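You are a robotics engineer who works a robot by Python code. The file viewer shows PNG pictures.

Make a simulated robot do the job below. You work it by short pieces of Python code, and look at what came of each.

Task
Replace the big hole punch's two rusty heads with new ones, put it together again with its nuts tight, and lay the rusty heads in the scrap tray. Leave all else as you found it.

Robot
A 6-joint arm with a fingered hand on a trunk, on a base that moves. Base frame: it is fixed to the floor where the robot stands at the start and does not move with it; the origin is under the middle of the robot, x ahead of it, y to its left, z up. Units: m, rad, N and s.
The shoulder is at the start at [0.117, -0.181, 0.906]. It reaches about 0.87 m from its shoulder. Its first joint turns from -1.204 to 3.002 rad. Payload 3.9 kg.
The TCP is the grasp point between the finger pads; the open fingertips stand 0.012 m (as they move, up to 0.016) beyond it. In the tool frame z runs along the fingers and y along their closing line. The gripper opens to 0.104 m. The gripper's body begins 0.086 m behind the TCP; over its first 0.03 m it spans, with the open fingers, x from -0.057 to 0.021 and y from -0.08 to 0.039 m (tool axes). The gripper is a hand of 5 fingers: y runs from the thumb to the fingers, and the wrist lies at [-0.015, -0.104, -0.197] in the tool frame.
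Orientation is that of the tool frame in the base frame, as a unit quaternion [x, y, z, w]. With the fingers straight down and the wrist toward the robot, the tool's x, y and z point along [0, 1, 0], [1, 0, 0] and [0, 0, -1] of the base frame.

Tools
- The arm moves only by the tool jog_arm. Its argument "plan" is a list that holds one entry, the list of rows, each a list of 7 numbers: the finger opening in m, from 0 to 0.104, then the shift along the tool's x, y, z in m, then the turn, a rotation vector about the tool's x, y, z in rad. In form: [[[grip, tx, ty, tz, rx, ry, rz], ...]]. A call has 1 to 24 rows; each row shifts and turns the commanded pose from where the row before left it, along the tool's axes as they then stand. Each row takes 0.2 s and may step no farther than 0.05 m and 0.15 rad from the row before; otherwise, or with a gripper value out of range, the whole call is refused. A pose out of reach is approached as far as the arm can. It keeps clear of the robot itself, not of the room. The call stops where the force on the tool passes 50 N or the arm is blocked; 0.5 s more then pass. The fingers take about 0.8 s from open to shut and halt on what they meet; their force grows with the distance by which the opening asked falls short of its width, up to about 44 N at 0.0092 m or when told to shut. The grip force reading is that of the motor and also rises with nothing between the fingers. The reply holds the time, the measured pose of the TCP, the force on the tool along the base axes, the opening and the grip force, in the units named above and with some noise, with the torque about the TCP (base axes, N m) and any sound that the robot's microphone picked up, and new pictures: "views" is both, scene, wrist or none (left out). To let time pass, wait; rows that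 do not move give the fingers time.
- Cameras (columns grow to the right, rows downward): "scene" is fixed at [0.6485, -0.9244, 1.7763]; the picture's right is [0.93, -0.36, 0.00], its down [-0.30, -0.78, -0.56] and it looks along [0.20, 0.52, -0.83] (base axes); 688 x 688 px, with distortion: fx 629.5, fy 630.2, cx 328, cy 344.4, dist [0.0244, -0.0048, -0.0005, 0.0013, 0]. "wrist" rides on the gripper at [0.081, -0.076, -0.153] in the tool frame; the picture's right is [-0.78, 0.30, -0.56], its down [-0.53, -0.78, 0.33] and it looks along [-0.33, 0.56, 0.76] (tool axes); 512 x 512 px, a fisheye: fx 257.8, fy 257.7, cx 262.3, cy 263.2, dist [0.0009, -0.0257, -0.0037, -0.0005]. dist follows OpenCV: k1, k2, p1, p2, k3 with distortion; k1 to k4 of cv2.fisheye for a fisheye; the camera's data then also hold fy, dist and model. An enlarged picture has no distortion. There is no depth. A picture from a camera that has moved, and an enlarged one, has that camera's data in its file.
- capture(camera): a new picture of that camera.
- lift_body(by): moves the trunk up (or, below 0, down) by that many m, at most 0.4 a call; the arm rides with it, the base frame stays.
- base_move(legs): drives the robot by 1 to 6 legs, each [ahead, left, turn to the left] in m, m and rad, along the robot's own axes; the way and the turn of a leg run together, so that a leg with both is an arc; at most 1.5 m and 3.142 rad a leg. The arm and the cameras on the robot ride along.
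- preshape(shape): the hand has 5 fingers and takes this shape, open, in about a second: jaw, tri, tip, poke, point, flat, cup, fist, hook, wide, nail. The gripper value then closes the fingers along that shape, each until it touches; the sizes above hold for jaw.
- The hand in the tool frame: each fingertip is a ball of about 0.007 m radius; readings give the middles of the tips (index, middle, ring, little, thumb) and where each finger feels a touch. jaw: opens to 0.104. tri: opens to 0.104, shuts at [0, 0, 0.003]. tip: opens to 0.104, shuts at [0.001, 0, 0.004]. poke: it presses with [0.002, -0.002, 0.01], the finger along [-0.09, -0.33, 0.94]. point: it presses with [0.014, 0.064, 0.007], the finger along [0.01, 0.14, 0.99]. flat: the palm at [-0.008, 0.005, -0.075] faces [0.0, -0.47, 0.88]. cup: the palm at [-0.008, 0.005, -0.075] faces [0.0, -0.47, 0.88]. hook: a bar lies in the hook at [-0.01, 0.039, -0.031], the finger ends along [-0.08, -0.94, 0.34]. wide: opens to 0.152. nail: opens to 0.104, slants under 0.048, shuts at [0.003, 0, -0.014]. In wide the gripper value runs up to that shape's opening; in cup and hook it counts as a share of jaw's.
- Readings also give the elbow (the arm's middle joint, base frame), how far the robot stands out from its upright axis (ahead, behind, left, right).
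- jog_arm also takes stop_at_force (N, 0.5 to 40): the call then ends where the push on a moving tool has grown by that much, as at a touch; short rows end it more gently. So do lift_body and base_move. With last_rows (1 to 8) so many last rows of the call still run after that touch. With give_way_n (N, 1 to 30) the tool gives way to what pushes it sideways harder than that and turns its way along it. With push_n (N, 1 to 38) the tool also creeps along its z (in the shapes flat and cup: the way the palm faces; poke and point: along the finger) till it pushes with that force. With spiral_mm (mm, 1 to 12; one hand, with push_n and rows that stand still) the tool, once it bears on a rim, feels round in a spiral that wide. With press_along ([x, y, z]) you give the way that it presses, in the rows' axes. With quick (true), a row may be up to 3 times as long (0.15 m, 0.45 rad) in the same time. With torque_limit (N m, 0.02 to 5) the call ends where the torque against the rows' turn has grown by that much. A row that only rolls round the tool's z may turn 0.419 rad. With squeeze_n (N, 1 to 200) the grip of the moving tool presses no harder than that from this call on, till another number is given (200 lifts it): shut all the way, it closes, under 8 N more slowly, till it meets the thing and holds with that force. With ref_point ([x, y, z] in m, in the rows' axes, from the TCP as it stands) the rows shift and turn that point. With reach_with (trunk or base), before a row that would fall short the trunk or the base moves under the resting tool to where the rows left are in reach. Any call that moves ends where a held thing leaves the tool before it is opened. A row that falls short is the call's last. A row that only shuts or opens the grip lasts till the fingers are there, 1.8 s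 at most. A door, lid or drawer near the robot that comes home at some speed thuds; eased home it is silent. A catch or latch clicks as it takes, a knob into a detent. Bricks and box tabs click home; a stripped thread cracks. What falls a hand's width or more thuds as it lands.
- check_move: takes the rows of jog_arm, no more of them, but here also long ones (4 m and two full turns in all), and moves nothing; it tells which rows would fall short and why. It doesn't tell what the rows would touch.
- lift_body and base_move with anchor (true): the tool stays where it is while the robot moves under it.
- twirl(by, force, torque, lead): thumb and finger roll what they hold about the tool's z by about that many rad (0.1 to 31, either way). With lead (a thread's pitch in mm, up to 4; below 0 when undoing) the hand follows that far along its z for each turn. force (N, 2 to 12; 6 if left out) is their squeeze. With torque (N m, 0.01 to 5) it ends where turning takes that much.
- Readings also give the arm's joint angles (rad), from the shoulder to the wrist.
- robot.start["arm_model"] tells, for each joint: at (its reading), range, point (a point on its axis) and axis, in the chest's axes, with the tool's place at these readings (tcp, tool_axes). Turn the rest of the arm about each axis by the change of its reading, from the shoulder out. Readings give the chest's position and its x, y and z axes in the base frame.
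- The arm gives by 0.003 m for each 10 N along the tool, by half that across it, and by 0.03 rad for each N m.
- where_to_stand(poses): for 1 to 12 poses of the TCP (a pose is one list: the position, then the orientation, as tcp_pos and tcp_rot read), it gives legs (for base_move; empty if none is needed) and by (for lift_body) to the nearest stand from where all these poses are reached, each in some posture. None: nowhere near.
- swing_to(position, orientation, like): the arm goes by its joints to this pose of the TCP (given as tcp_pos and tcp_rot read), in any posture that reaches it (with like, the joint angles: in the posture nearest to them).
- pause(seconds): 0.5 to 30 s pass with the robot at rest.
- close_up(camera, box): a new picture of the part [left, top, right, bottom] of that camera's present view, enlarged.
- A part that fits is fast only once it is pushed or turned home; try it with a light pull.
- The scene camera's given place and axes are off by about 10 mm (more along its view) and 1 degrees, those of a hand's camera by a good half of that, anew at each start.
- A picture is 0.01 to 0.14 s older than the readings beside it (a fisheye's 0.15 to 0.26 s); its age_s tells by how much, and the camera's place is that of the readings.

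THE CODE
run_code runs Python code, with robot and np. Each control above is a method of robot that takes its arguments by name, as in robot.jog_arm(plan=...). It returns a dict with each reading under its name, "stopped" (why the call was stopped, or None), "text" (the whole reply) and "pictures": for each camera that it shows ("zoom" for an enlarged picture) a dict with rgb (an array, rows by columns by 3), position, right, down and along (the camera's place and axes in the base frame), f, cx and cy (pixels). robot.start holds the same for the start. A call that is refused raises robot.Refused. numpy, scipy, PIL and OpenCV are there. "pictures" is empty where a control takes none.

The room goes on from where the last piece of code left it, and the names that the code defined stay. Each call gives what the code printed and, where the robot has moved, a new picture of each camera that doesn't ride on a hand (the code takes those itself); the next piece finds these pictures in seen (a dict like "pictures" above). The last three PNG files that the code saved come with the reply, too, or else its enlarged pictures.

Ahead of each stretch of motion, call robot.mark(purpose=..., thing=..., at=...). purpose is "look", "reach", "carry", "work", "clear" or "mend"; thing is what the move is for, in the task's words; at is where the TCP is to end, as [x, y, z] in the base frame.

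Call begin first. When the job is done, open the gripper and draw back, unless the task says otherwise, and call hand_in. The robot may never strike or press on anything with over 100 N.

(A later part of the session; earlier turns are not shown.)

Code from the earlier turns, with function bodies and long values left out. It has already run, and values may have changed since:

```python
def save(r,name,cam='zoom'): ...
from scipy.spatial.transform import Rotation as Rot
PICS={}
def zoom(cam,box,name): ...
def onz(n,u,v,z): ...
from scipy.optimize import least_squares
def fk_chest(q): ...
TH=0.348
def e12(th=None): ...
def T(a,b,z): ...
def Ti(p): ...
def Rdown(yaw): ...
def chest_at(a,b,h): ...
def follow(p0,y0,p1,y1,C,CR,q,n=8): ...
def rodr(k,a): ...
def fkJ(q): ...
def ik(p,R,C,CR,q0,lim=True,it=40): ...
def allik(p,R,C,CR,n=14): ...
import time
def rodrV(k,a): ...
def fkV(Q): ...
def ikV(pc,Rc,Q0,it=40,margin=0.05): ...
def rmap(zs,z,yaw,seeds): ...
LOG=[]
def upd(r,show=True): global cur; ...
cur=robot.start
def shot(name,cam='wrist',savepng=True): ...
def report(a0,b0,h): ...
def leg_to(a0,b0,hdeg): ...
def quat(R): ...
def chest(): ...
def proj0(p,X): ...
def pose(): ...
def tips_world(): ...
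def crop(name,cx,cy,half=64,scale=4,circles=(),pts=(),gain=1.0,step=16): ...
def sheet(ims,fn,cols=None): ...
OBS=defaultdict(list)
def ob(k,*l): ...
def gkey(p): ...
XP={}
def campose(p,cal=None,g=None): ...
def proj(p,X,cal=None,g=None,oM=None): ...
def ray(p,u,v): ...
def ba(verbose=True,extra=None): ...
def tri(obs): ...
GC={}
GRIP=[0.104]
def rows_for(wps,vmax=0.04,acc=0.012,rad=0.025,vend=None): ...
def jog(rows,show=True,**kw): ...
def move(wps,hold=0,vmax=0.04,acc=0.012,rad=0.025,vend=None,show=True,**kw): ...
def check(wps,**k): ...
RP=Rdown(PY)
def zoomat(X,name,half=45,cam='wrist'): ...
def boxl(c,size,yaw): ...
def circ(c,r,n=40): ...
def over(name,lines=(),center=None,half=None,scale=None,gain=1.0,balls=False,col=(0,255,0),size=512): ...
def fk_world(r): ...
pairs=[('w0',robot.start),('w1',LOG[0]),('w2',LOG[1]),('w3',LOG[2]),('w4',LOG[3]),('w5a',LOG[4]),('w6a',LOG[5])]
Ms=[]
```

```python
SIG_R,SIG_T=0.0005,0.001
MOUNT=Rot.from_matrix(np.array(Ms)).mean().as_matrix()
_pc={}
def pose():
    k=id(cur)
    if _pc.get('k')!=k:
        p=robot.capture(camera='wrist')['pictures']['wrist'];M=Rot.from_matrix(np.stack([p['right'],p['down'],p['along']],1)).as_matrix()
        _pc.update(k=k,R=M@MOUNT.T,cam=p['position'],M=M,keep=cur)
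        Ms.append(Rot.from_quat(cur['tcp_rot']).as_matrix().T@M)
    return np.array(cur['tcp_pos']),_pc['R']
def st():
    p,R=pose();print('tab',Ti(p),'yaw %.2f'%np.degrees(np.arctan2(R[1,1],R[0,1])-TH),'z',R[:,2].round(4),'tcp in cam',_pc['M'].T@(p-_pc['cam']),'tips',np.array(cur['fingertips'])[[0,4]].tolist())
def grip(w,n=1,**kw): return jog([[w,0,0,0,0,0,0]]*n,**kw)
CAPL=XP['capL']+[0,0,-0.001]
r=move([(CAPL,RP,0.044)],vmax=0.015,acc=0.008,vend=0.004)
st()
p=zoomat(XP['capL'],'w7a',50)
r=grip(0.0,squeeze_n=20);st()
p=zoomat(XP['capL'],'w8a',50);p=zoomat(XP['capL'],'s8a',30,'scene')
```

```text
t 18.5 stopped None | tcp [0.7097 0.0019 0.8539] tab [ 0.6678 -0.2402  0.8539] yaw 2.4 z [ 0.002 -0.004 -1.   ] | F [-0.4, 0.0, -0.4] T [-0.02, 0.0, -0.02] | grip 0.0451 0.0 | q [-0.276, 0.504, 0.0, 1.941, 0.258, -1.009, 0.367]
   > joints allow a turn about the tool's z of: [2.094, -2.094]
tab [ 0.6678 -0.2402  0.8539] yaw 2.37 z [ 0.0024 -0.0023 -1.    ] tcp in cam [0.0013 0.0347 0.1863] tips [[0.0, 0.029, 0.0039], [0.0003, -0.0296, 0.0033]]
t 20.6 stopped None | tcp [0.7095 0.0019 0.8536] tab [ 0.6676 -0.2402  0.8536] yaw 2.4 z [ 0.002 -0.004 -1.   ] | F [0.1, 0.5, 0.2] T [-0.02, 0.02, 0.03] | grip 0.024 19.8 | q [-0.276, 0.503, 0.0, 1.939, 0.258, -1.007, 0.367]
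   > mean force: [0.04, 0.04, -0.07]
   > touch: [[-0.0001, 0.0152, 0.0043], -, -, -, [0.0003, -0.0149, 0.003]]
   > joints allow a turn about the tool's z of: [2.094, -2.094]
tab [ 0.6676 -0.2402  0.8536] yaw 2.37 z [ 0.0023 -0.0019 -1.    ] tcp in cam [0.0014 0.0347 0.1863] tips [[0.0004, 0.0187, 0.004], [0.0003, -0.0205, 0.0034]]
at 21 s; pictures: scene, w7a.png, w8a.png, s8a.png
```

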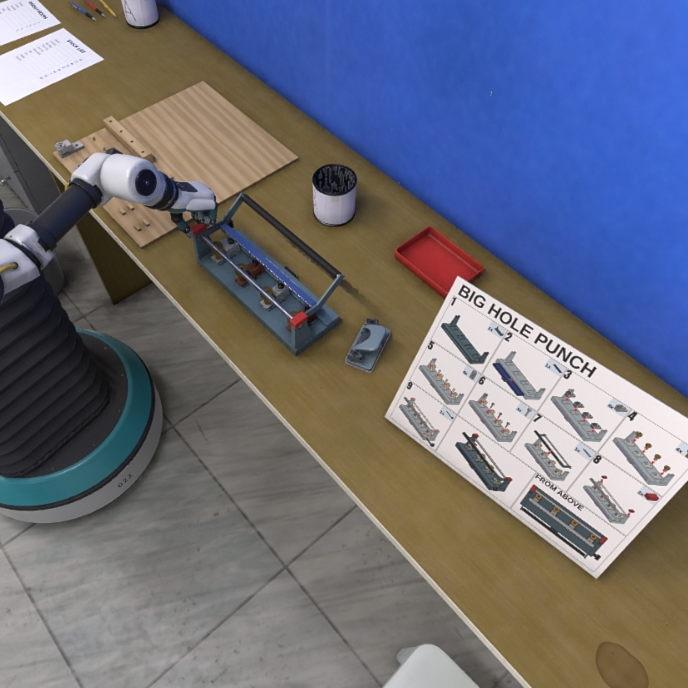

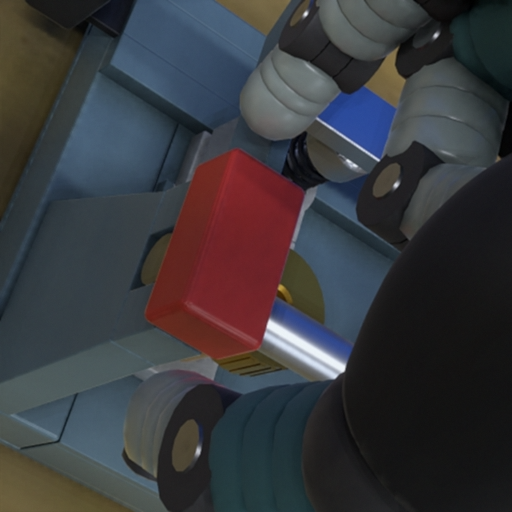

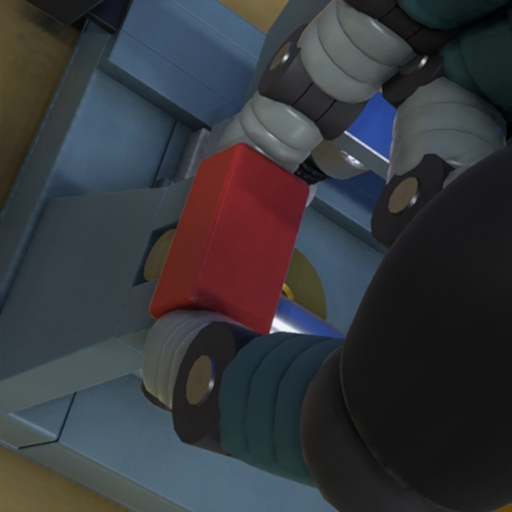

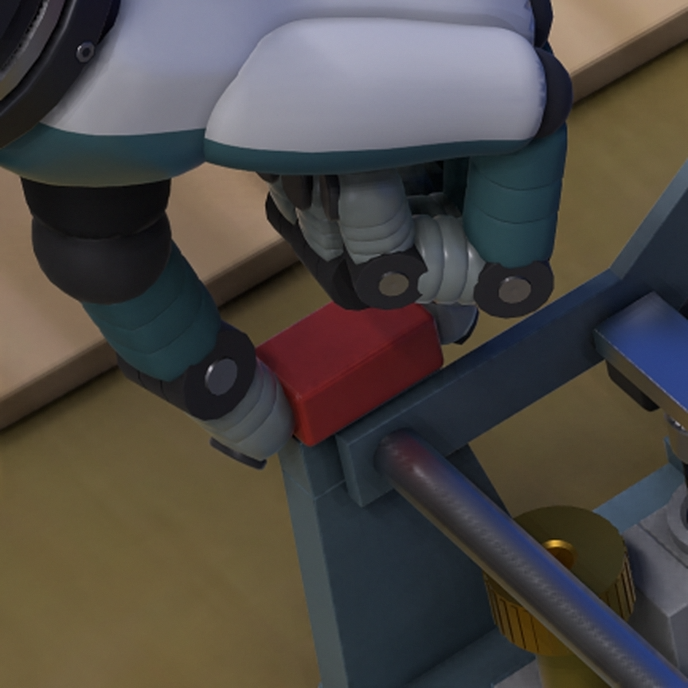

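```python
GL=pose()
robot.mark(purpose='work',thing="the left red cap",at=[float(x) for x in GL[0]+[0,0,0.03]])
r=move([(GL[0]+[0,0,0.03],)],vmax=0.005,acc=0.002,vend=0.005,stop_at_force=15);st()
p=zoomat(XP['capL']+[0,0,0.008],'w9a',50);p=zoomat(XP['capL']+[0,0,0.008],'s9a',30,'scene')
```

```text
t 22.5 stopped None | tcp [0.7098 0.0014 0.8849] tab [ 0.6677 -0.2407  0.8849] yaw 2.4 z [ 0.003 -0.002 -1.   ] | F [0.6, 0.1, -0.2] T [0.01, 0.0, 0.01] | grip 0.0239 20.2 | q [-0.284, 0.571, 0.0, 2.028, 0.288, -1.075, 0.428]
   > touch: [[0.0006, 0.014, 0.004], -, -, -, [-0.0006, -0.0154, 0.0035]]
   > joints allow a turn about the tool's z of: [1.92, -2.094]
   > heard: pop
tab [ 0.6677 -0.2407  0.8849] yaw 2.31 z [ 0.0036 -0.0023 -1.    ] tcp in cam [0.0013 0.0355 0.1868] tips [[0.0004, 0.0187, 0.004], [0.0003, -0.0205, 0.0034]]
at 22 s; pictures: scene, w9a.png, s9a.png
```

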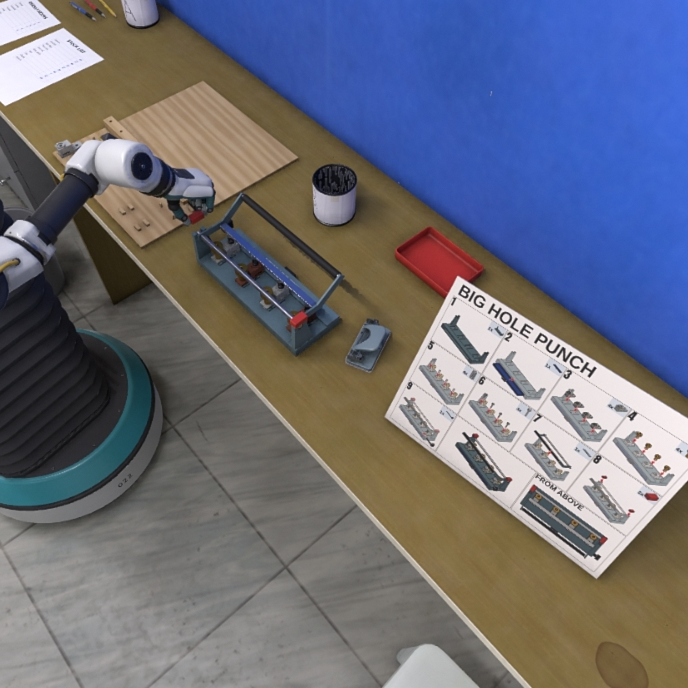

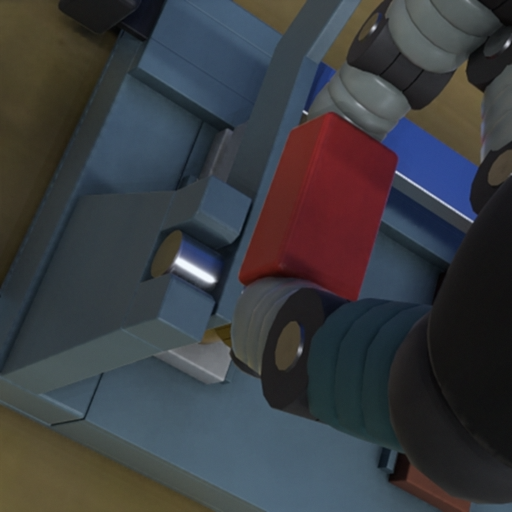

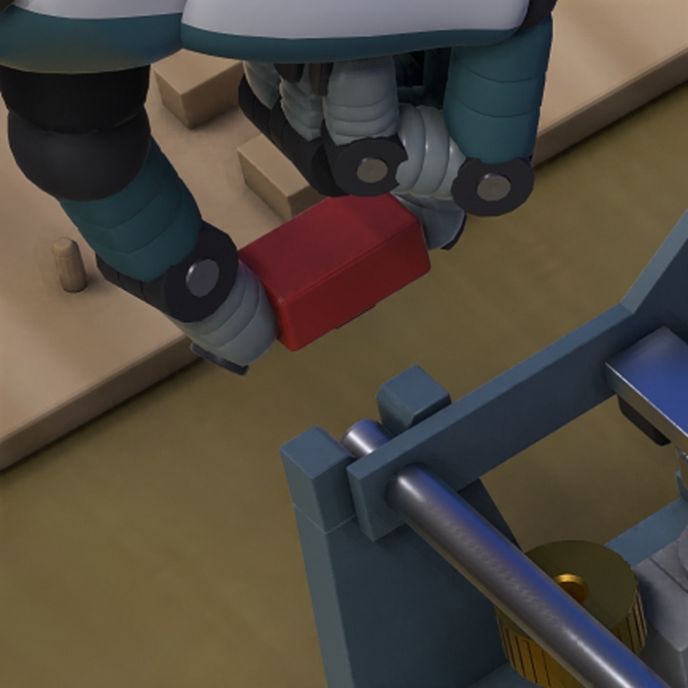

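```python
restB=(XP['rBn']+XP['rBf'])/2;restA=(XP['rAn']+XP['rAf'])/2;print(Ti(restA),Ti(restB))
RB=Rdown(TH+np.radians(3))
wp=[(T(0.63,-0.08,0.87),RB),(restB+[0,0,0.032],RB)]
check(wp+[(restB+[0,0,0.009],RB)])
```

```text
[ 0.6157 -0.0731  0.7648] [ 0.6154 -0.0079  0.7649]
10 would fall short: row 5, 6, 7, 8, 9, 10 (row 5: the arm would meet the robot's body; short by 0.028 m and 0.0 rad; no clear posture reaches the last pose from here; it does with the base -0.071 m ahead and 0.071 to the left and the trunk moved by -0.3; it does with the tool turned by [0.244, 0.105, 0.0] rad about the base axes; with reach_with the robot looks for a place from which the rows are in reach)
fingertips at the last pose, as now bent (base frame): [[0.598, 0.209, 0.769], [0.582, 0.193, 0.831], [0.586, 0.177, 0.839], [0.591, 0.165, 0.844], [0.563, 0.194, 0.77]]
at 22 s; pictures: scene
```

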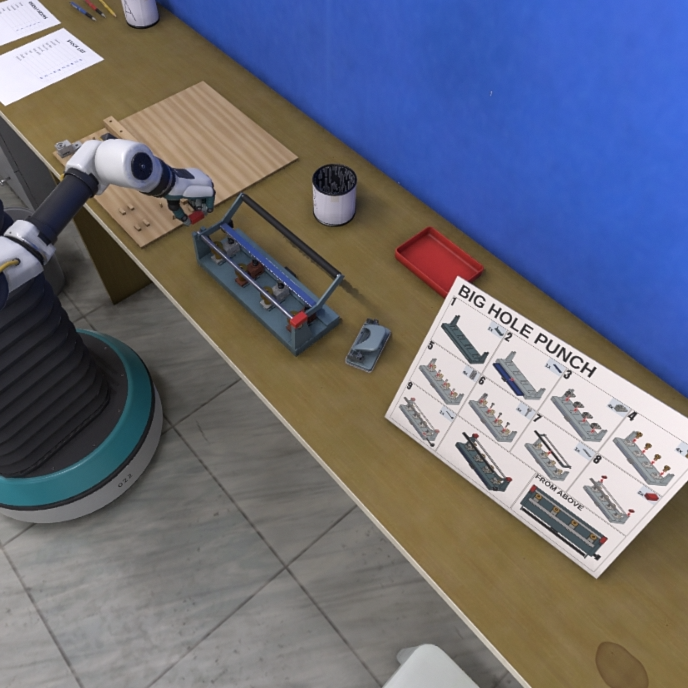

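```python
def can(p,R,via=None):
    p0,R0=pose();rows=[]
    for pp,RR in (via or [])+[(p,R)]:
        rows.append([GRIP[0]]+[float(a) for a in R0.T@(pp-p0)]+[float(a) for a in Rot.from_matrix(R0.T@RR).as_rotvec()]);p0,R0=pp,RR
    t=robot.check_move(plan=[rows])['text'].split('\n')[0]
    return t.startswith('every'),t
for k,X in [('restA',restA+[0,0,.01]),('restB',restB+[0,0,.01]),('peg8',XP['peg8']+[0,0,.02]),('peg7',XP['peg7']+[0,0,.02]),('peg6',XP['peg6']+[0,0,.01]),('peg5',XP['peg5']+[0,0,.01]),('peg4',XP['peg4']+[0,0,.01]),('hole4',XP['hole4']+[0,0,.02]),('hole3',XP['hole3']+[0,0,.02]),('lev',T(0.84,0.04,0.77))]:
    out=[]
    for y in (0,30,60,90):
        R=Rdown(TH+np.radians(y));ok,t=can(X,R);q,e=ik(X,R,*chest(),np.array(cur['joint angles']))
        el=fkJ(q)[3][2];out.append('%d:%s q1 %.2f q2 %.2f el %s'%(y,'OK' if ok else ('body' if 'body' in t else 'no'),q[0],q[1],el[:2].round(2)))
    print(k,' | '.join(out))
```

```text
restA 0:body q1 -0.27 q2 -0.20 el [-0.02 -0.11] | 30:body q1 -0.24 q2 -0.01 el [-0.01 -0.18] | 60:OK q1 -0.15 q2 0.14 el [ 0.02 -0.23] | 90:OK q1 0.01 q2 0.19 el [ 0.07 -0.24]
restB 0:body q1 -0.24 q2 -0.39 el [-0.01 -0.05] | 30:body q1 -0.21 q2 -0.23 el [ 0.  -0.1] | 60:body q1 -0.11 q2 -0.07 el [ 0.03 -0.16] | 90:OK q1 0.05 q2 -0.01 el [ 0.08 -0.18]
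peg8 0:body q1 -0.10 q2 -0.07 el [ 0.04 -0.16] | 30:OK q1 -0.07 q2 0.10 el [ 0.04 -0.21] | 60:OK q1 0.04 q2 0.23 el [ 0.08 -0.25] | 90:OK q1 0.21 q2 0.24 el [ 0.14 -0.26]
peg7 0:body q1 -0.07 q2 -0.21 el [ 0.04 -0.11] | 30:body q1 -0.04 q2 -0.05 el [ 0.05 -0.16] | 60:OK q1 0.06 q2 0.08 el [ 0.09 -0.21] | 90:OK q1 0.23 q2 0.12 el [ 0.14 -0.22]
peg6 0:body q1 -0.05 q2 -0.32 el [ 0.05 -0.07] | 30:body q1 -0.01 q2 -0.19 el [ 0.06 -0.12] | 60:OK q1 0.09 q2 -0.05 el [ 0.1  -0.16] | 90:OK q1 0.26 q2 0.00 el [ 0.15 -0.18]
peg5 0:body q1 -0.02 q2 -0.40 el [ 0.06 -0.05] | 30:body q1 0.01 q2 -0.31 el [ 0.07 -0.08] | 60:body q1 0.12 q2 -0.18 el [ 0.11 -0.12] | 90:OK q1 0.28 q2 -0.11 el [ 0.16 -0.14]
peg4 0:body q1 0.02 q2 -0.40 el [ 0.07 -0.05] | 30:body q1 0.05 q2 -0.40 el [ 0.08 -0.05] | 60:body q1 0.16 q2 -0.30 el [ 0.12 -0.08] | 90:body q1 0.32 q2 -0.22 el [ 0.17 -0.11]
hole4 0:body q1 0.19 q2 -0.40 el [ 0.13 -0.05] | 30:body q1 0.21 q2 -0.38 el [ 0.13 -0.06] | 60:body q1 0.32 q2 -0.26 el [ 0.17 -0.09] | 90:OK q1 0.51 q2 -0.18 el [ 0.22 -0.12]
hole3 0:body q1 0.24 q2 -0.40 el [ 0.14 -0.05] | 30:body q1 0.26 q2 -0.40 el [ 0.14 -0.05] | 60:body q1 0.37 q2 -0.35 el [ 0.18 -0.07] | 90:body q1 0.57 q2 -0.27 el [ 0.23 -0.09]
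lev 0:OK q1 0.55 q2 -0.21 el [ 0.23 -0.11] | 30:OK q1 0.58 q2 -0.13 el [ 0.24 -0.14] | 60:no q1 0.87 q2 -0.04 el [ 0.31 -0.17] | 90:no q1 1.05 q2 -0.01 el [ 0.34 -0.18]
at 22 s; pictures: scene
```

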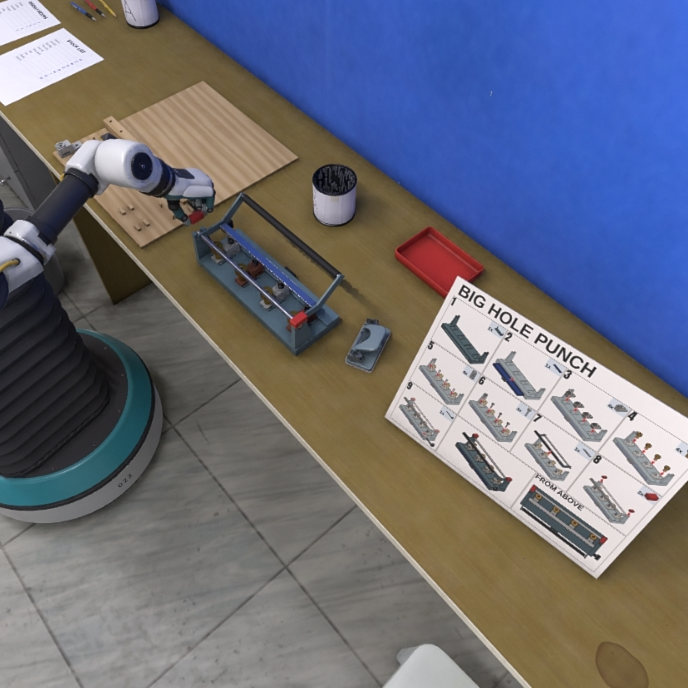

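```python
for da,db in [(-0.02,0.13),(-0.02,0.15),(-0.02,0.17),(0,0.19)]:
    print(da,db,[can(restB+[0,0,z]-T(da,db,0),Rdown(TH))[0] for z in (0.008,0.04,0.09)],can(T(0.725,-0.395,0.835)-T(da,db,0),RP)[0])
```

```text
-0.02 0.13 [True, True, True] True
-0.02 0.15 [True, True, True] True
-0.02 0.17 [True, True, True] False
0 0.19 [True, True, True] False
at 22 s; pictures: scene
```

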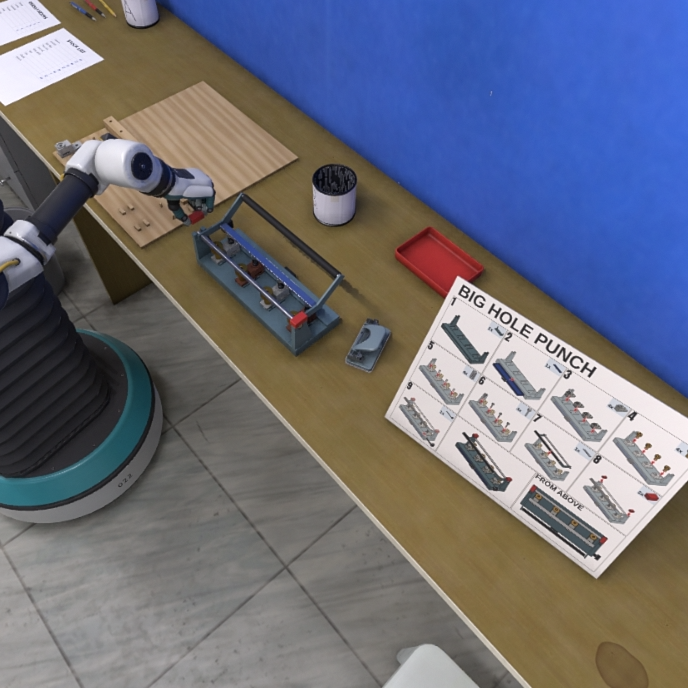

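```python
def can_from(stand,p,R):
    a0,b0,h=stand;x,y,H0=cur['robot x, y, heading'];Rz=Rot.from_euler('z',H0-(TH+np.radians(h))).as_matrix()
    return can(np.array([x,y,0])+Rz@(p-T(a0,b0,0)),Rz@R)[0]
t0=time.time()
need={'capR':(XP['capR']+[0,0,-0.002],RP),'capRup':(XP['capR']+[0,0,0.03],RP),'rA':(restA+[0,0,0.008],Rdown(TH+0.05)),'rAup':(restA+[0,0,0.05],Rdown(TH+0.05)),'rB':(restB+[0,0,0.008],Rdown(TH+0.05))}
for a0 in (0.16,0.19,0.22,0.25):
  for h in (10,18,26):
    print(a0,h,' '.join('%.2f:'%b0+''.join('1' if can_from((a0,b0,h),*v) else '0' for v in need.values()) for b0 in (0.0,0.03,0.06,0.09,0.12,0.15)))
print(time.time()-t0)
```

```text
0.16 10 0.00:11000 0.03:11000 0.06:11000 0.09:00000 0.12:00110 0.15:00110
0.16 18 0.00:11000 0.03:11000 0.06:11110 0.09:01110 0.12:00111 0.15:00111
0.16 26 0.00:00000 0.03:00110 0.06:00110 0.09:00111 0.12:00111 0.15:00111
0.19 10 0.00:11000 0.03:11000 0.06:11000 0.09:01000 0.12:00110 0.15:00110
0.19 18 0.00:10000 0.03:10000 0.06:10010 0.09:10110 0.12:00110 0.15:00111
0.19 26 0.00:00000 0.03:00110 0.06:00110 0.09:00111 0.12:00111 0.15:00111
0.22 10 0.00:11000 0.03:11000 0.06:11000 0.09:11000 0.12:01110 0.15:00110
0.22 18 0.00:10000 0.03:10000 0.06:10000 0.09:10110 0.12:00110 0.15:00111
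0.22 26 0.00:00000 0.03:00000 0.06:00110 0.09:00110 0.12:00111 0.15:00111
0.25 10 0.00:11000 0.03:11000 0.06:11000 0.09:11000 0.12:11110 0.15:00110
0.25 18 0.00:00000 0.03:00000 0.06:00000 0.09:00110 0.12:00110 0.15:00111
0.25 26 0.00:00000 0.03:00000 0.06:00110 0.09:00110 0.12:00111 0.15:00111
85.09498405456543
at 22 s; pictures: scene
```

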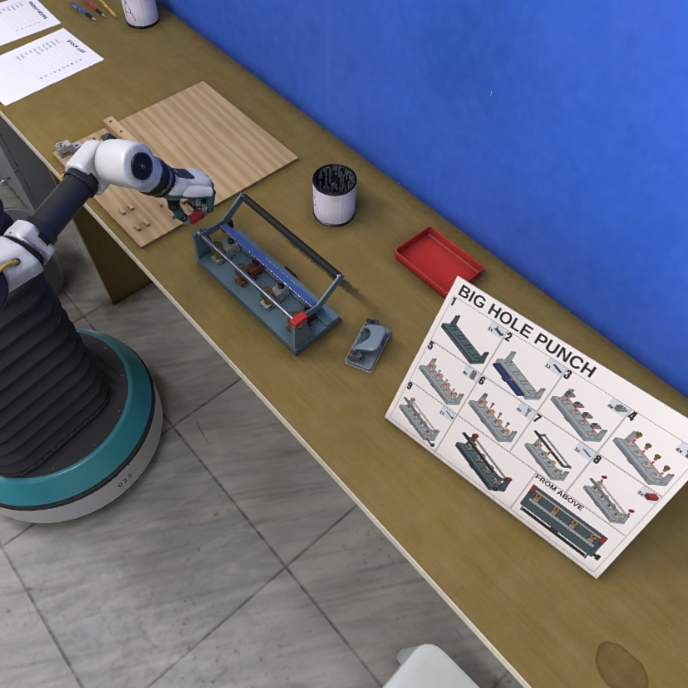

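```python
robot.mark(purpose='carry',thing="the left red cap",at=[float(x) for x in restB+[0,0,0.0105]])
def base(a0,b0,h,**k):
    r=upd(robot.base_move(legs=[leg_to(a0,b0,h)],**k));x,y,H=r['robot x, y, heading'];print('stand',Ti(np.array([x,y,0]))[:2],np.degrees(H-TH).round(1));return r
base(0.21,0.19,10)
p=zoomat((XP['peg8']+XP['rAn'])/2,'w10c',50)
RB=Rdown(TH+np.radians(1))
wp=[(restB+[0,0,0.06],RB),(restB+[0,0,0.026],RB)]
check(wp)
r=move(wp,vmax=0.03);st()
p=zoomat(restB+[0,0,0.008],'w11a',50);p=zoomat(restB+[0,0,0.008],'s11a',30,'scene')
```

```text
t 24.3 stopped None | tcp [0.6429 0.1295 0.8855] tab [ 0.6485 -0.0975  0.8855] yaw 2.4 z [ 0.004 -0.005 -1.   ] | F [-0.2, -0.5, -0.1] T [0.0, 0.04, -0.01] | grip 0.0239 20.1 | q [-0.284, 0.569, 0.0, 2.028, 0.286, -1.077, 0.426]
   > touch: [[-0.0002, 0.015, 0.0042], -, -, -, [0.0002, -0.0144, 0.0027]]
stand [0.2134 0.1933] 10.2
7 every row is in reach
fingertips at the last pose, as now bent (base frame): [[0.6, 0.208, 0.786], [0.583, 0.193, 0.848], [0.587, 0.176, 0.856], [0.591, 0.165, 0.861], [0.564, 0.194, 0.787]]
t 26.2 stopped None | tcp [0.5833 0.201  0.7902] tab [ 0.6169 -0.01    0.7902] yaw 1.3 z [ 0.  0. -1.] | F [0.2, 0.7, -1.1] T [0.05, -0.01, -0.04] | grip 0.0249 20.3 | q [-0.271, 0.084, 0.0, 1.838, -0.051, -0.929, 0.22]
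   > touch: [[0.0007, 0.0145, 0.0035], -, -, -, [0.0004, -0.0154, 0.0027]]
   > joints allow a turn about the tool's z of: [0.175, -2.269]
tab [ 0.6169 -0.01    0.7902] yaw 1.24 z [ 0.0014  0.0029 -1.    ] tcp in cam [0.0031 0.0357 0.1876] tips [[0.0009, 0.0193, 0.003], [0.0003, -0.0205, 0.0034]]
at 26 s; pictures: scene, w10c.png, w11a.png, s11a.png
```

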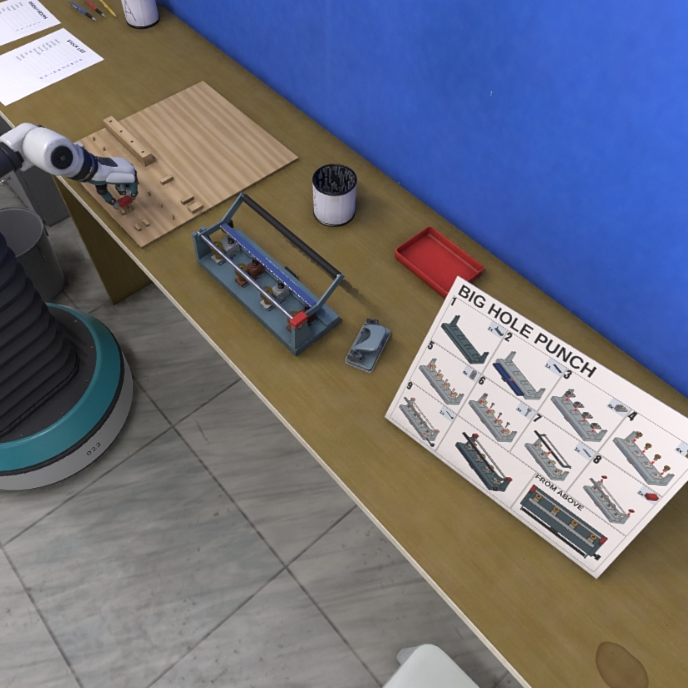

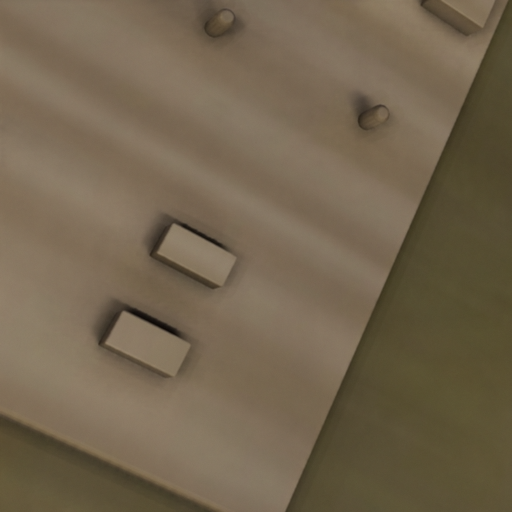

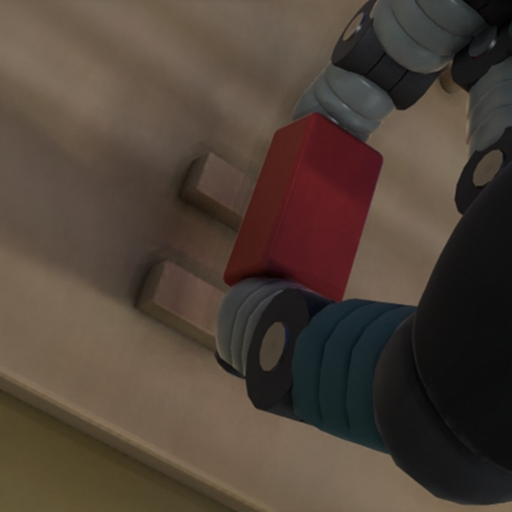

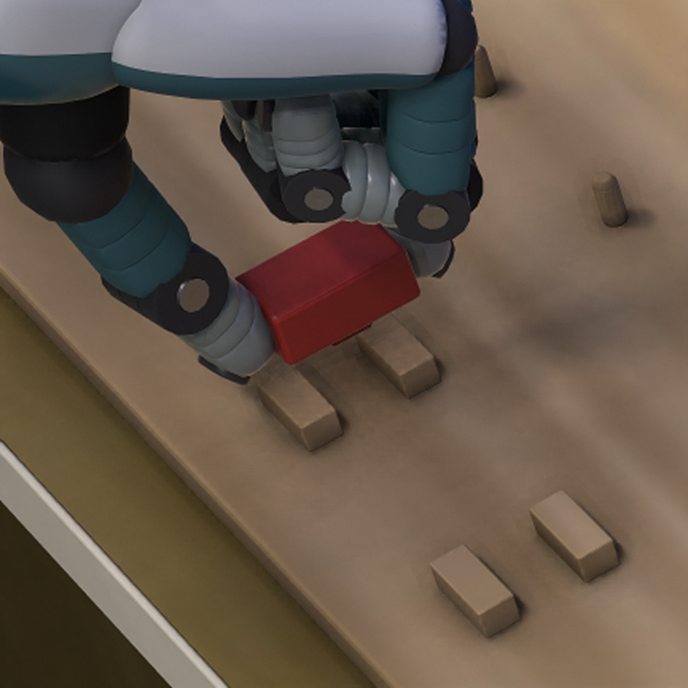

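```python
ob('peg8',('w10c',380,112.5,2));ob('peg7',('w10c',225,18,2));ob('rAn',('w10c',147,343.5));ob('rAf',('w10c',195,254.5))
ob('rAn',('s11a',472,582,2));ob('rAf',('s11a',571,527,2));ob('rBn',('s11a',298,398,3));ob('peg6',('s11a',604,180,2))
ba(verbose=['rAn','rAf','rBn','rBf','peg8'])
for n in ['w0','w1','w2','w3','w4','w5a','w10c']: print(n,GC.get(gkey(dict(PICS[n],cam='wrist'))))
def inhand(p,off): return p['tcp']+p['R']@np.array(off)
def yawof(R): return np.arctan2(R[1,1],R[0,1])
Lb=sum([boxl(XP[k]-[0,0,0.003],(0.008,0.016,0.006),TH+0.005) for k in('rAn','rAf','rBn','rBf')],[])
p=PICS['w11a'];Lc=boxl(inhand(p,(0,0,0.0045)),(0.030,0.016,0.012),yawof(p['R']))
sheet([over('w11a',Lb+Lc,balls=True,center=(256,240),half=170,scale=2,gain=1.5),over('s11a',Lb+Lc,balls=True,center=(340,340),half=170,scale=2)],'a.png',2)
```

```text
wrist [ 0.0073  0.0031  0.0072 -0.0051  0.0015 -0.0107] [0.0021 0.0019 0.0023 0.0007 0.0009 0.0014]
scene [-0.0119 -0.006  -0.0007 -0.0053 -0.002   0.0055] [0.004  0.0048 0.004  0.0048 0.0044 0.0059] cost 35.024927236948386 133
[('w0b', 'board_nr', [-2.1, 2.8]), ('w2a', 'nut1', [-3.0, -0.9]), ('w2a', 'capL', [2.7, -1.2]), ('w5a', 'nut1', [-0.0, 3.0]), ('w0a', 'capR', [-0.1, -3.2]), ('w4t', 'known', [-1.4, -7.9]), ('w4i', 'known', [1.4, 9.7]), ('s4t', 'known', [-3.3, -4.6])]
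peg8 [ 0.6806 -0.0966  0.7671] [1.1 1.  1.5]
rAn [ 0.6046 -0.0724  0.7638] [1.  1.  1.7]
rAf [ 0.6266 -0.0721  0.7635] [1.  1.  1.6]
rBn [ 0.6047 -0.0068  0.763 ] [1.1 1.4 2.1]
rBf [ 0.6263 -0.0068  0.7639] [1.1 1.5 2.4]
w0 [ 0.     -0.      0.0002 -0.0001  0.0019 -0.    ]
w1 [-0.0001 -0.     -0.      0.0003 -0.0003  0.0001]
w2 [-0.     -0.      0.      0.0001  0.0002  0.0009]
w3 [ 0.      0.0001  0.     -0.0006 -0.0002 -0.0004]
w4 [ 0.      0.      0.     -0.0002  0.0004 -0.0002]
w5a [ 0.0001 -0.     -0.0001  0.0003  0.0006  0.0004]
w10c [-0.0001 -0.     -0.      0.0001 -0.003   0.0001]
at 26 s; pictures: a.png
```

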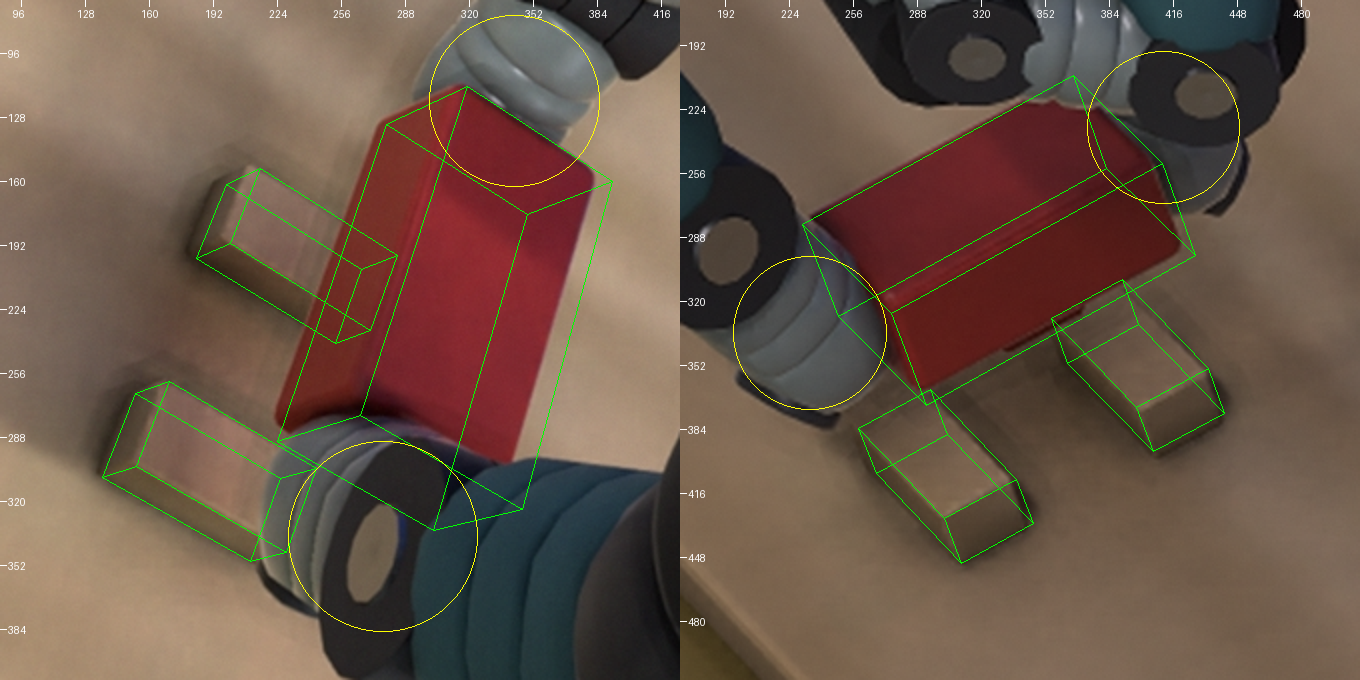

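```python
for k in OBS: OBS[k]=[o for o in OBS[k] if o[0]!='w10c']
p0,R0=pose()
r=move([(p0+T(-0.0011,0.0018,-0.008),),(p0+T(-0.0011,0.0018,-0.0185),)],vmax=0.004,acc=0.004,vend=0.002,stop_at_force=2.5);st()
p=zoomat(restB+[0,0,0.008],'w12a',50);p=zoomat(restB+[0,0,0.008],'s12a',30,'scene')
```

```text
t 28.0 stopped stopped in row 6: the force on the tool changed by as much as was asked; the commanded pose now lies on the row's line, as far along as the tool got | tcp [0.5821 0.2024 0.7754] tab [ 0.6162 -0.0082  0.7754] yaw 1.3 z [ 0.  0. -1.] | F [-0.3, -0.4, 0.6] T [-0.02, 0.01, -0.02] | grip 0.0243 19.9 | q [-0.265, 0.075, 0.0, 1.785, -0.059, -0.883, 0.22]
   > touch: [[0.0019, 0.0153, 0.0045], -, -, -, [0.0037, -0.0159, 0.0026]]
   > joints allow a turn about the tool's z of: [0.175, -2.443]
   > stopped in row 6: the force on the tool changed by as much as was asked; the commanded pose now lies on the row's line, as far along as the tool got
tab [ 0.6162 -0.0082  0.7754] yaw 1.19 z [-0.0001  0.0023 -1.    ] tcp in cam [0.0019 0.0353 0.1867] tips [[0.0021, 0.0189, 0.0047], [0.0035, -0.0191, 0.0022]]
at 28 s; pictures: scene, w12a.png, s12a.png
```

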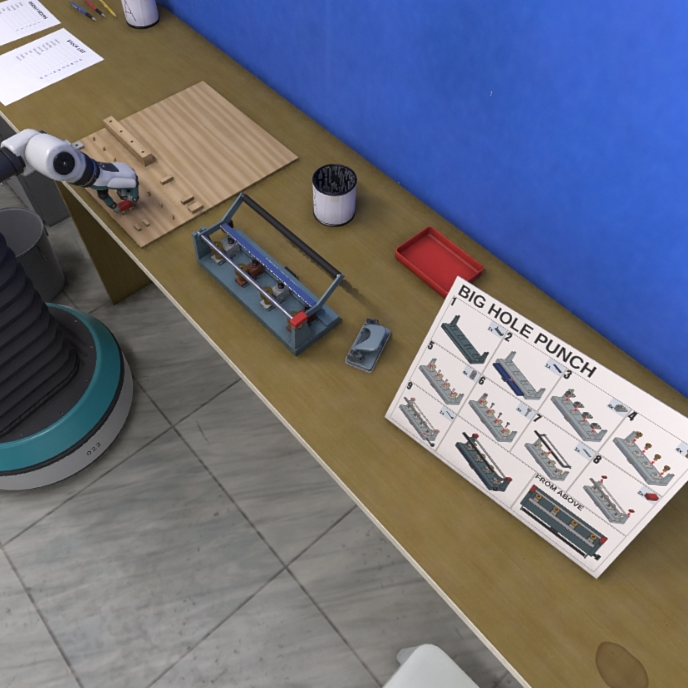

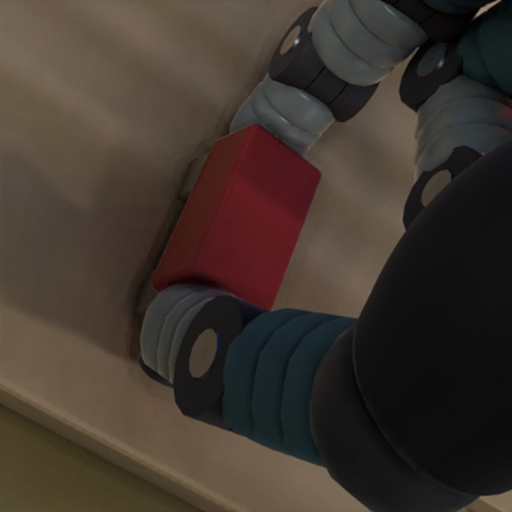

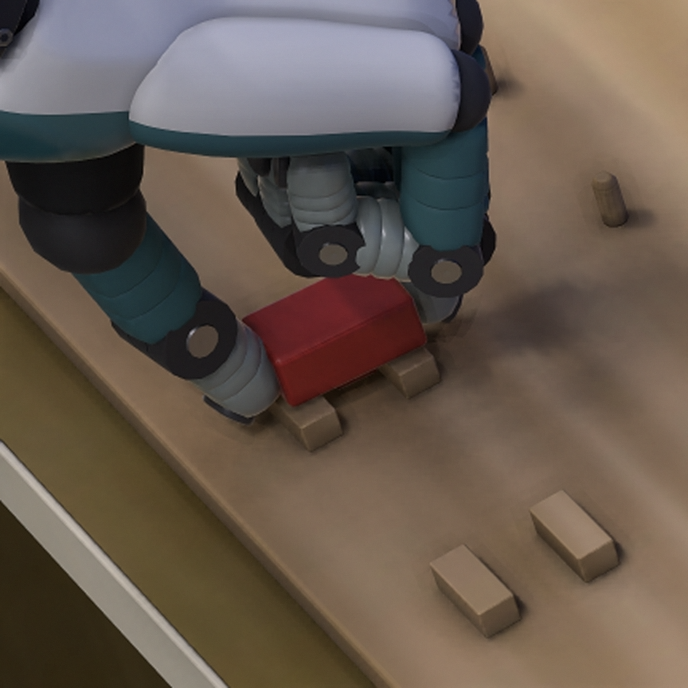

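```python
def fitbox(obs,size,c0,yaw0,free_size=False):
    # obs: (pic,u,v,(sa,sb,sz)) corners
    def f(x):
        Rz=Rot.from_euler('z',yaw0).as_matrix()@Rot.from_rotvec(x[3:6]).as_matrix();s=np.array(size)+(x[6:9] if free_size else 0)
        return np.r_[np.concatenate([proj(n,x[:3]+Rz@(s/2*np.array(sg)))[0]-[u,v] for n,u,v,sg in obs]),x[3:6]/0.1,x[6:9]/0.001]
    s=least_squares(f,np.r_[c0,np.zeros(6)],x_scale=1e-3);x=s.x
    print('center',Ti(x[:3]),'rot deg(a,b,z)',np.degrees(x[3:6]).round(1),'size',np.array(size)+x[6:9],'res',s.fun[:-6].round(1));return x
x=fitbox([('w12a',257,122,(1,1,1)),('w12a',323,173,(1,-1,1)),('w12a',213,141,(1,1,-1)),('w12a',151,285,(-1,1,-1)),('s12a',240,320,(-1,1,1)),('s12a',279,358,(-1,-1,1)),('s12a',295,409,(-1,-1,-1)),('s12a',429,340,(1,-1,-1))],(0.030,0.016,0.012),cur['tcp_pos'],TH,True)
x2=fitbox([('w9a',332,110,(1,1,1)),('w9a',401,156,(1,-1,1)),('w9a',290,129,(1,1,-1)),('w9a',238,279,(-1,1,-1)),('s9a',236,254,(-1,1,1)),('s9a',281,301,(-1,-1,1)),('s9a',294,353,(-1,-1,-1)),('s9a',432,268,(1,-1,-1))],(0.030,0.016,0.012),PICS['w9a']['tcp'],TH,True);print(Ti(PICS['w9a']['tcp']))
Lc=boxl(x[:3],np.array((0.030,0.016,0.012))+x[6:9],TH+x[5])
sheet([over('w12a',Lb+Lc,balls=True,center=(256,240),half=170,scale=2,gain=1.8),over('s12a',Lb+Lc,balls=True,center=(340,340),half=170,scale=2)],'a.png',2)
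```

```text
center [ 0.6168 -0.0049  0.7718] rot deg(a,b,z) [ 0.4 -0.8 -2.8] size [0.0286 0.0148 0.0124] res [-0.6 -0.1  0.2 -1.   1.2  0.2 -1.5  2.3  1.7 -3.  -1.   2.9  1.5 -1.8 -0.9  0.5]
center [ 0.6692 -0.2411  0.8808] rot deg(a,b,z) [0.3 0.  1.6] size [0.0286 0.0147 0.0122] res [ 1.1  0.3 -1.9 -1.1  1.5  0.4 -0.2 -0.5 -4.1  0.2  1.4  0.   1.5 -1.   0.4  1.6]
[ 0.6677 -0.2407  0.8849]
at 28 s; pictures: a.png
```

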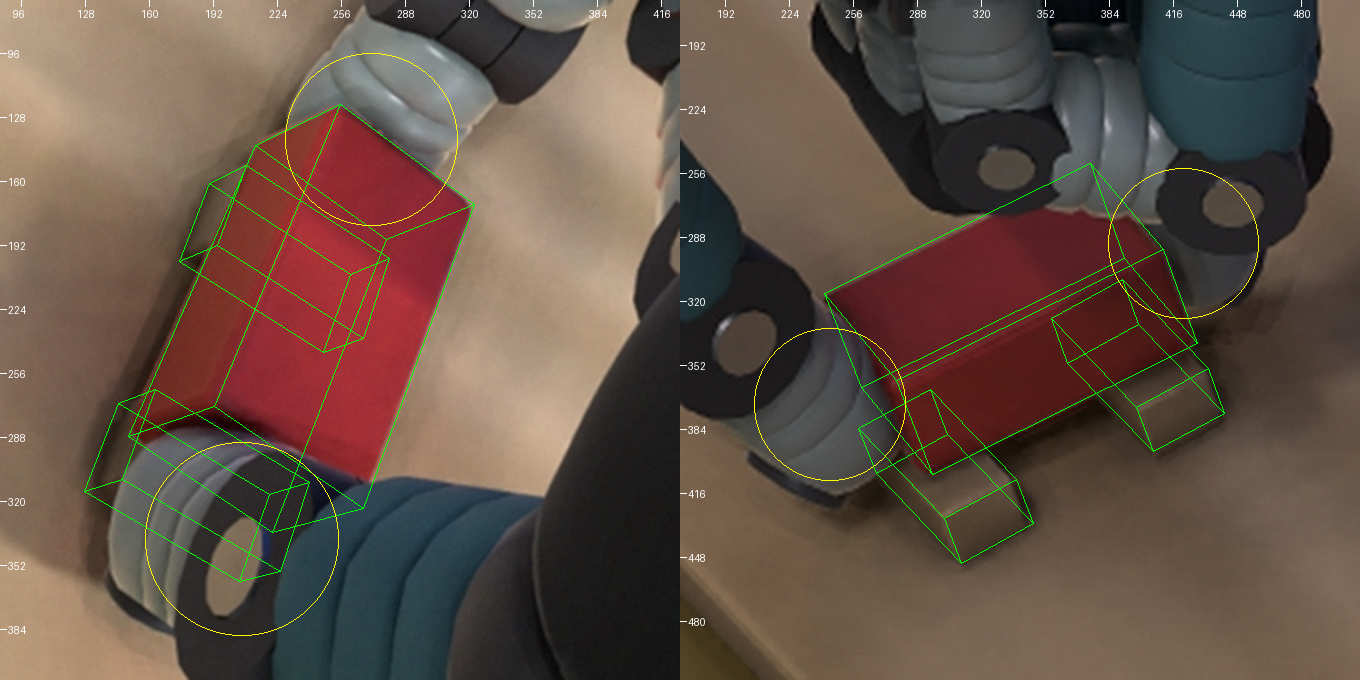

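```python
p0,R0=pose()
r=move([(p0+T(-0.0008,-0.001,-0.004),)],vmax=0.001,acc=0.001,vend=0.001,stop_at_force=2.5,squeeze_n=6);st()
p=zoomat(restB+[0,0,0.008],'w13a',50);p=zoomat(restB+[0,0,0.008],'s13a',30,'scene')
```

```text
t 29.2 stopped stopped in row 3: the force on the tool changed by as much as was asked; the commanded pose now lies on the row's line, as far along as the tool got | tcp [0.582  0.2025 0.7751] tab [ 0.6162 -0.0081  0.7751] yaw 1.3 z [ 0.  0. -1.] | F [-0.4, 0.5, 0.8] T [0.0, 0.05, 0.01] | grip 0.0264 7.1 | q [-0.265, 0.075, 0.0, 1.785, -0.059, -0.883, 0.22]
   > touch: [[0.0002, 0.0143, 0.0036], -, -, -, [0.0014, -0.0155, 0.0028]]
   > joints allow a turn about the tool's z of: [0.175, -2.443]
   > stopped in row 3: the force on the tool changed by as much as was asked; the commanded pose now lies on the row's line, as far along as the tool got
tab [ 0.6162 -0.0081  0.7751] yaw 1.19 z [-0.0005  0.0026 -1.    ] tcp in cam [0.0019 0.0353 0.1868] tips [[-0.0005, 0.019, 0.0028], [0.0008, -0.0205, 0.0029]]
at 29 s; pictures: scene, w13a.png, s13a.png
```

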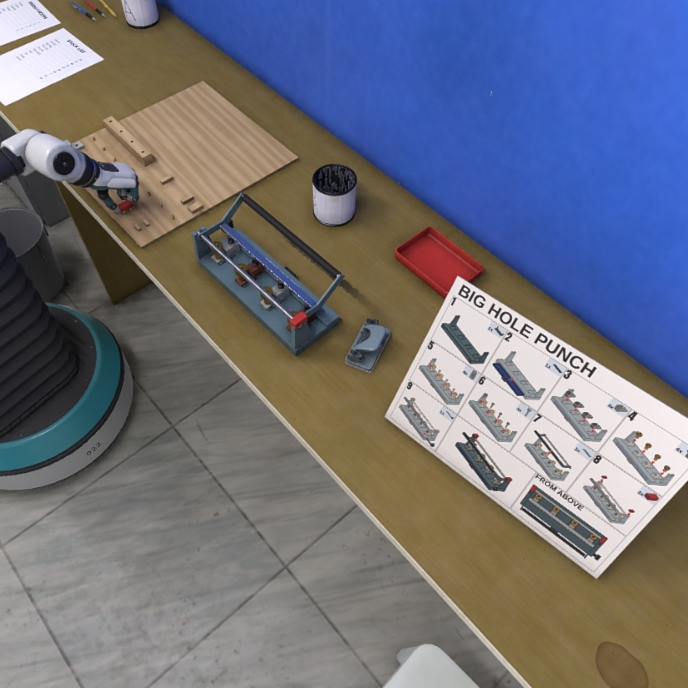

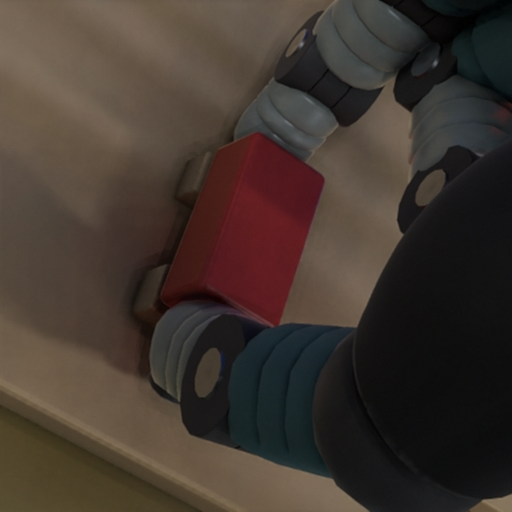

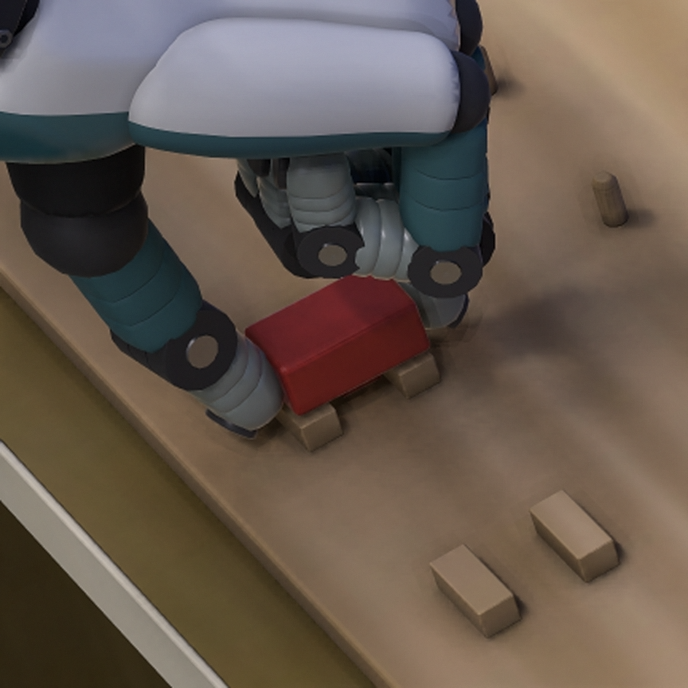

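```python
x=fitbox([('w13a',256,129,(1,1,1)),('w13a',327,178,(1,-1,1)),('w13a',216,148,(1,1,-1)),('w13a',158,300,(-1,1,-1)),('s13a',243,329,(-1,1,1)),('s13a',284,368,(-1,-1,1)),('s13a',298,418,(-1,-1,-1)),('s13a',432,347,(1,-1,-1))],(0.029,0.015,0.012),cur['tcp_pos'],TH,True)
RESTB=pose()
robot.mark(purpose='clear',thing="the left red cap",at=[float(x) for x in T(0.63,-0.06,0.89)])
r=grip(0.044);st()
p=zoomat(restB+[0,0,0.008],'w14a',50);p=zoomat(restB+[0,0,0.008],'s14a',30,'scene')
```

```text
center [ 0.6161 -0.0071  0.7716] rot deg(a,b,z) [-0.5  0.3 -0.9] size [0.0292 0.0153 0.0119] res [ 0.3  0.2 -0.5 -0.3  0.1  1.  -0.9  1.2  0.3 -2.  -1.3  2.2  2.  -2.2  0.8 -0.2]
t 30.6 stopped None | tcp [0.5821 0.2025 0.775 ] tab [ 0.6163 -0.0081  0.775 ] yaw 1.3 z [ 0.  0. -1.] | F [-0.2, 0.2, 0.3] T [-0.02, -0.02, -0.02] | grip 0.0445 0.1 | q [-0.265, 0.075, 0.0, 1.784, -0.059, -0.881, 0.22]
   > mean force: [-0.01, 0.1, 0.1]
   > joints allow a turn about the tool's z of: [0.175, -2.443]
tab [ 0.6163 -0.0081  0.775 ] yaw 1.20 z [ 0.0003  0.0026 -1.    ] tcp in cam [0.0019 0.0352 0.1866] tips [[-0.0001, 0.0284, 0.0038], [-0.0003, -0.0301, 0.0029]]
at 31 s; pictures: scene, w14a.png, s14a.png
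```

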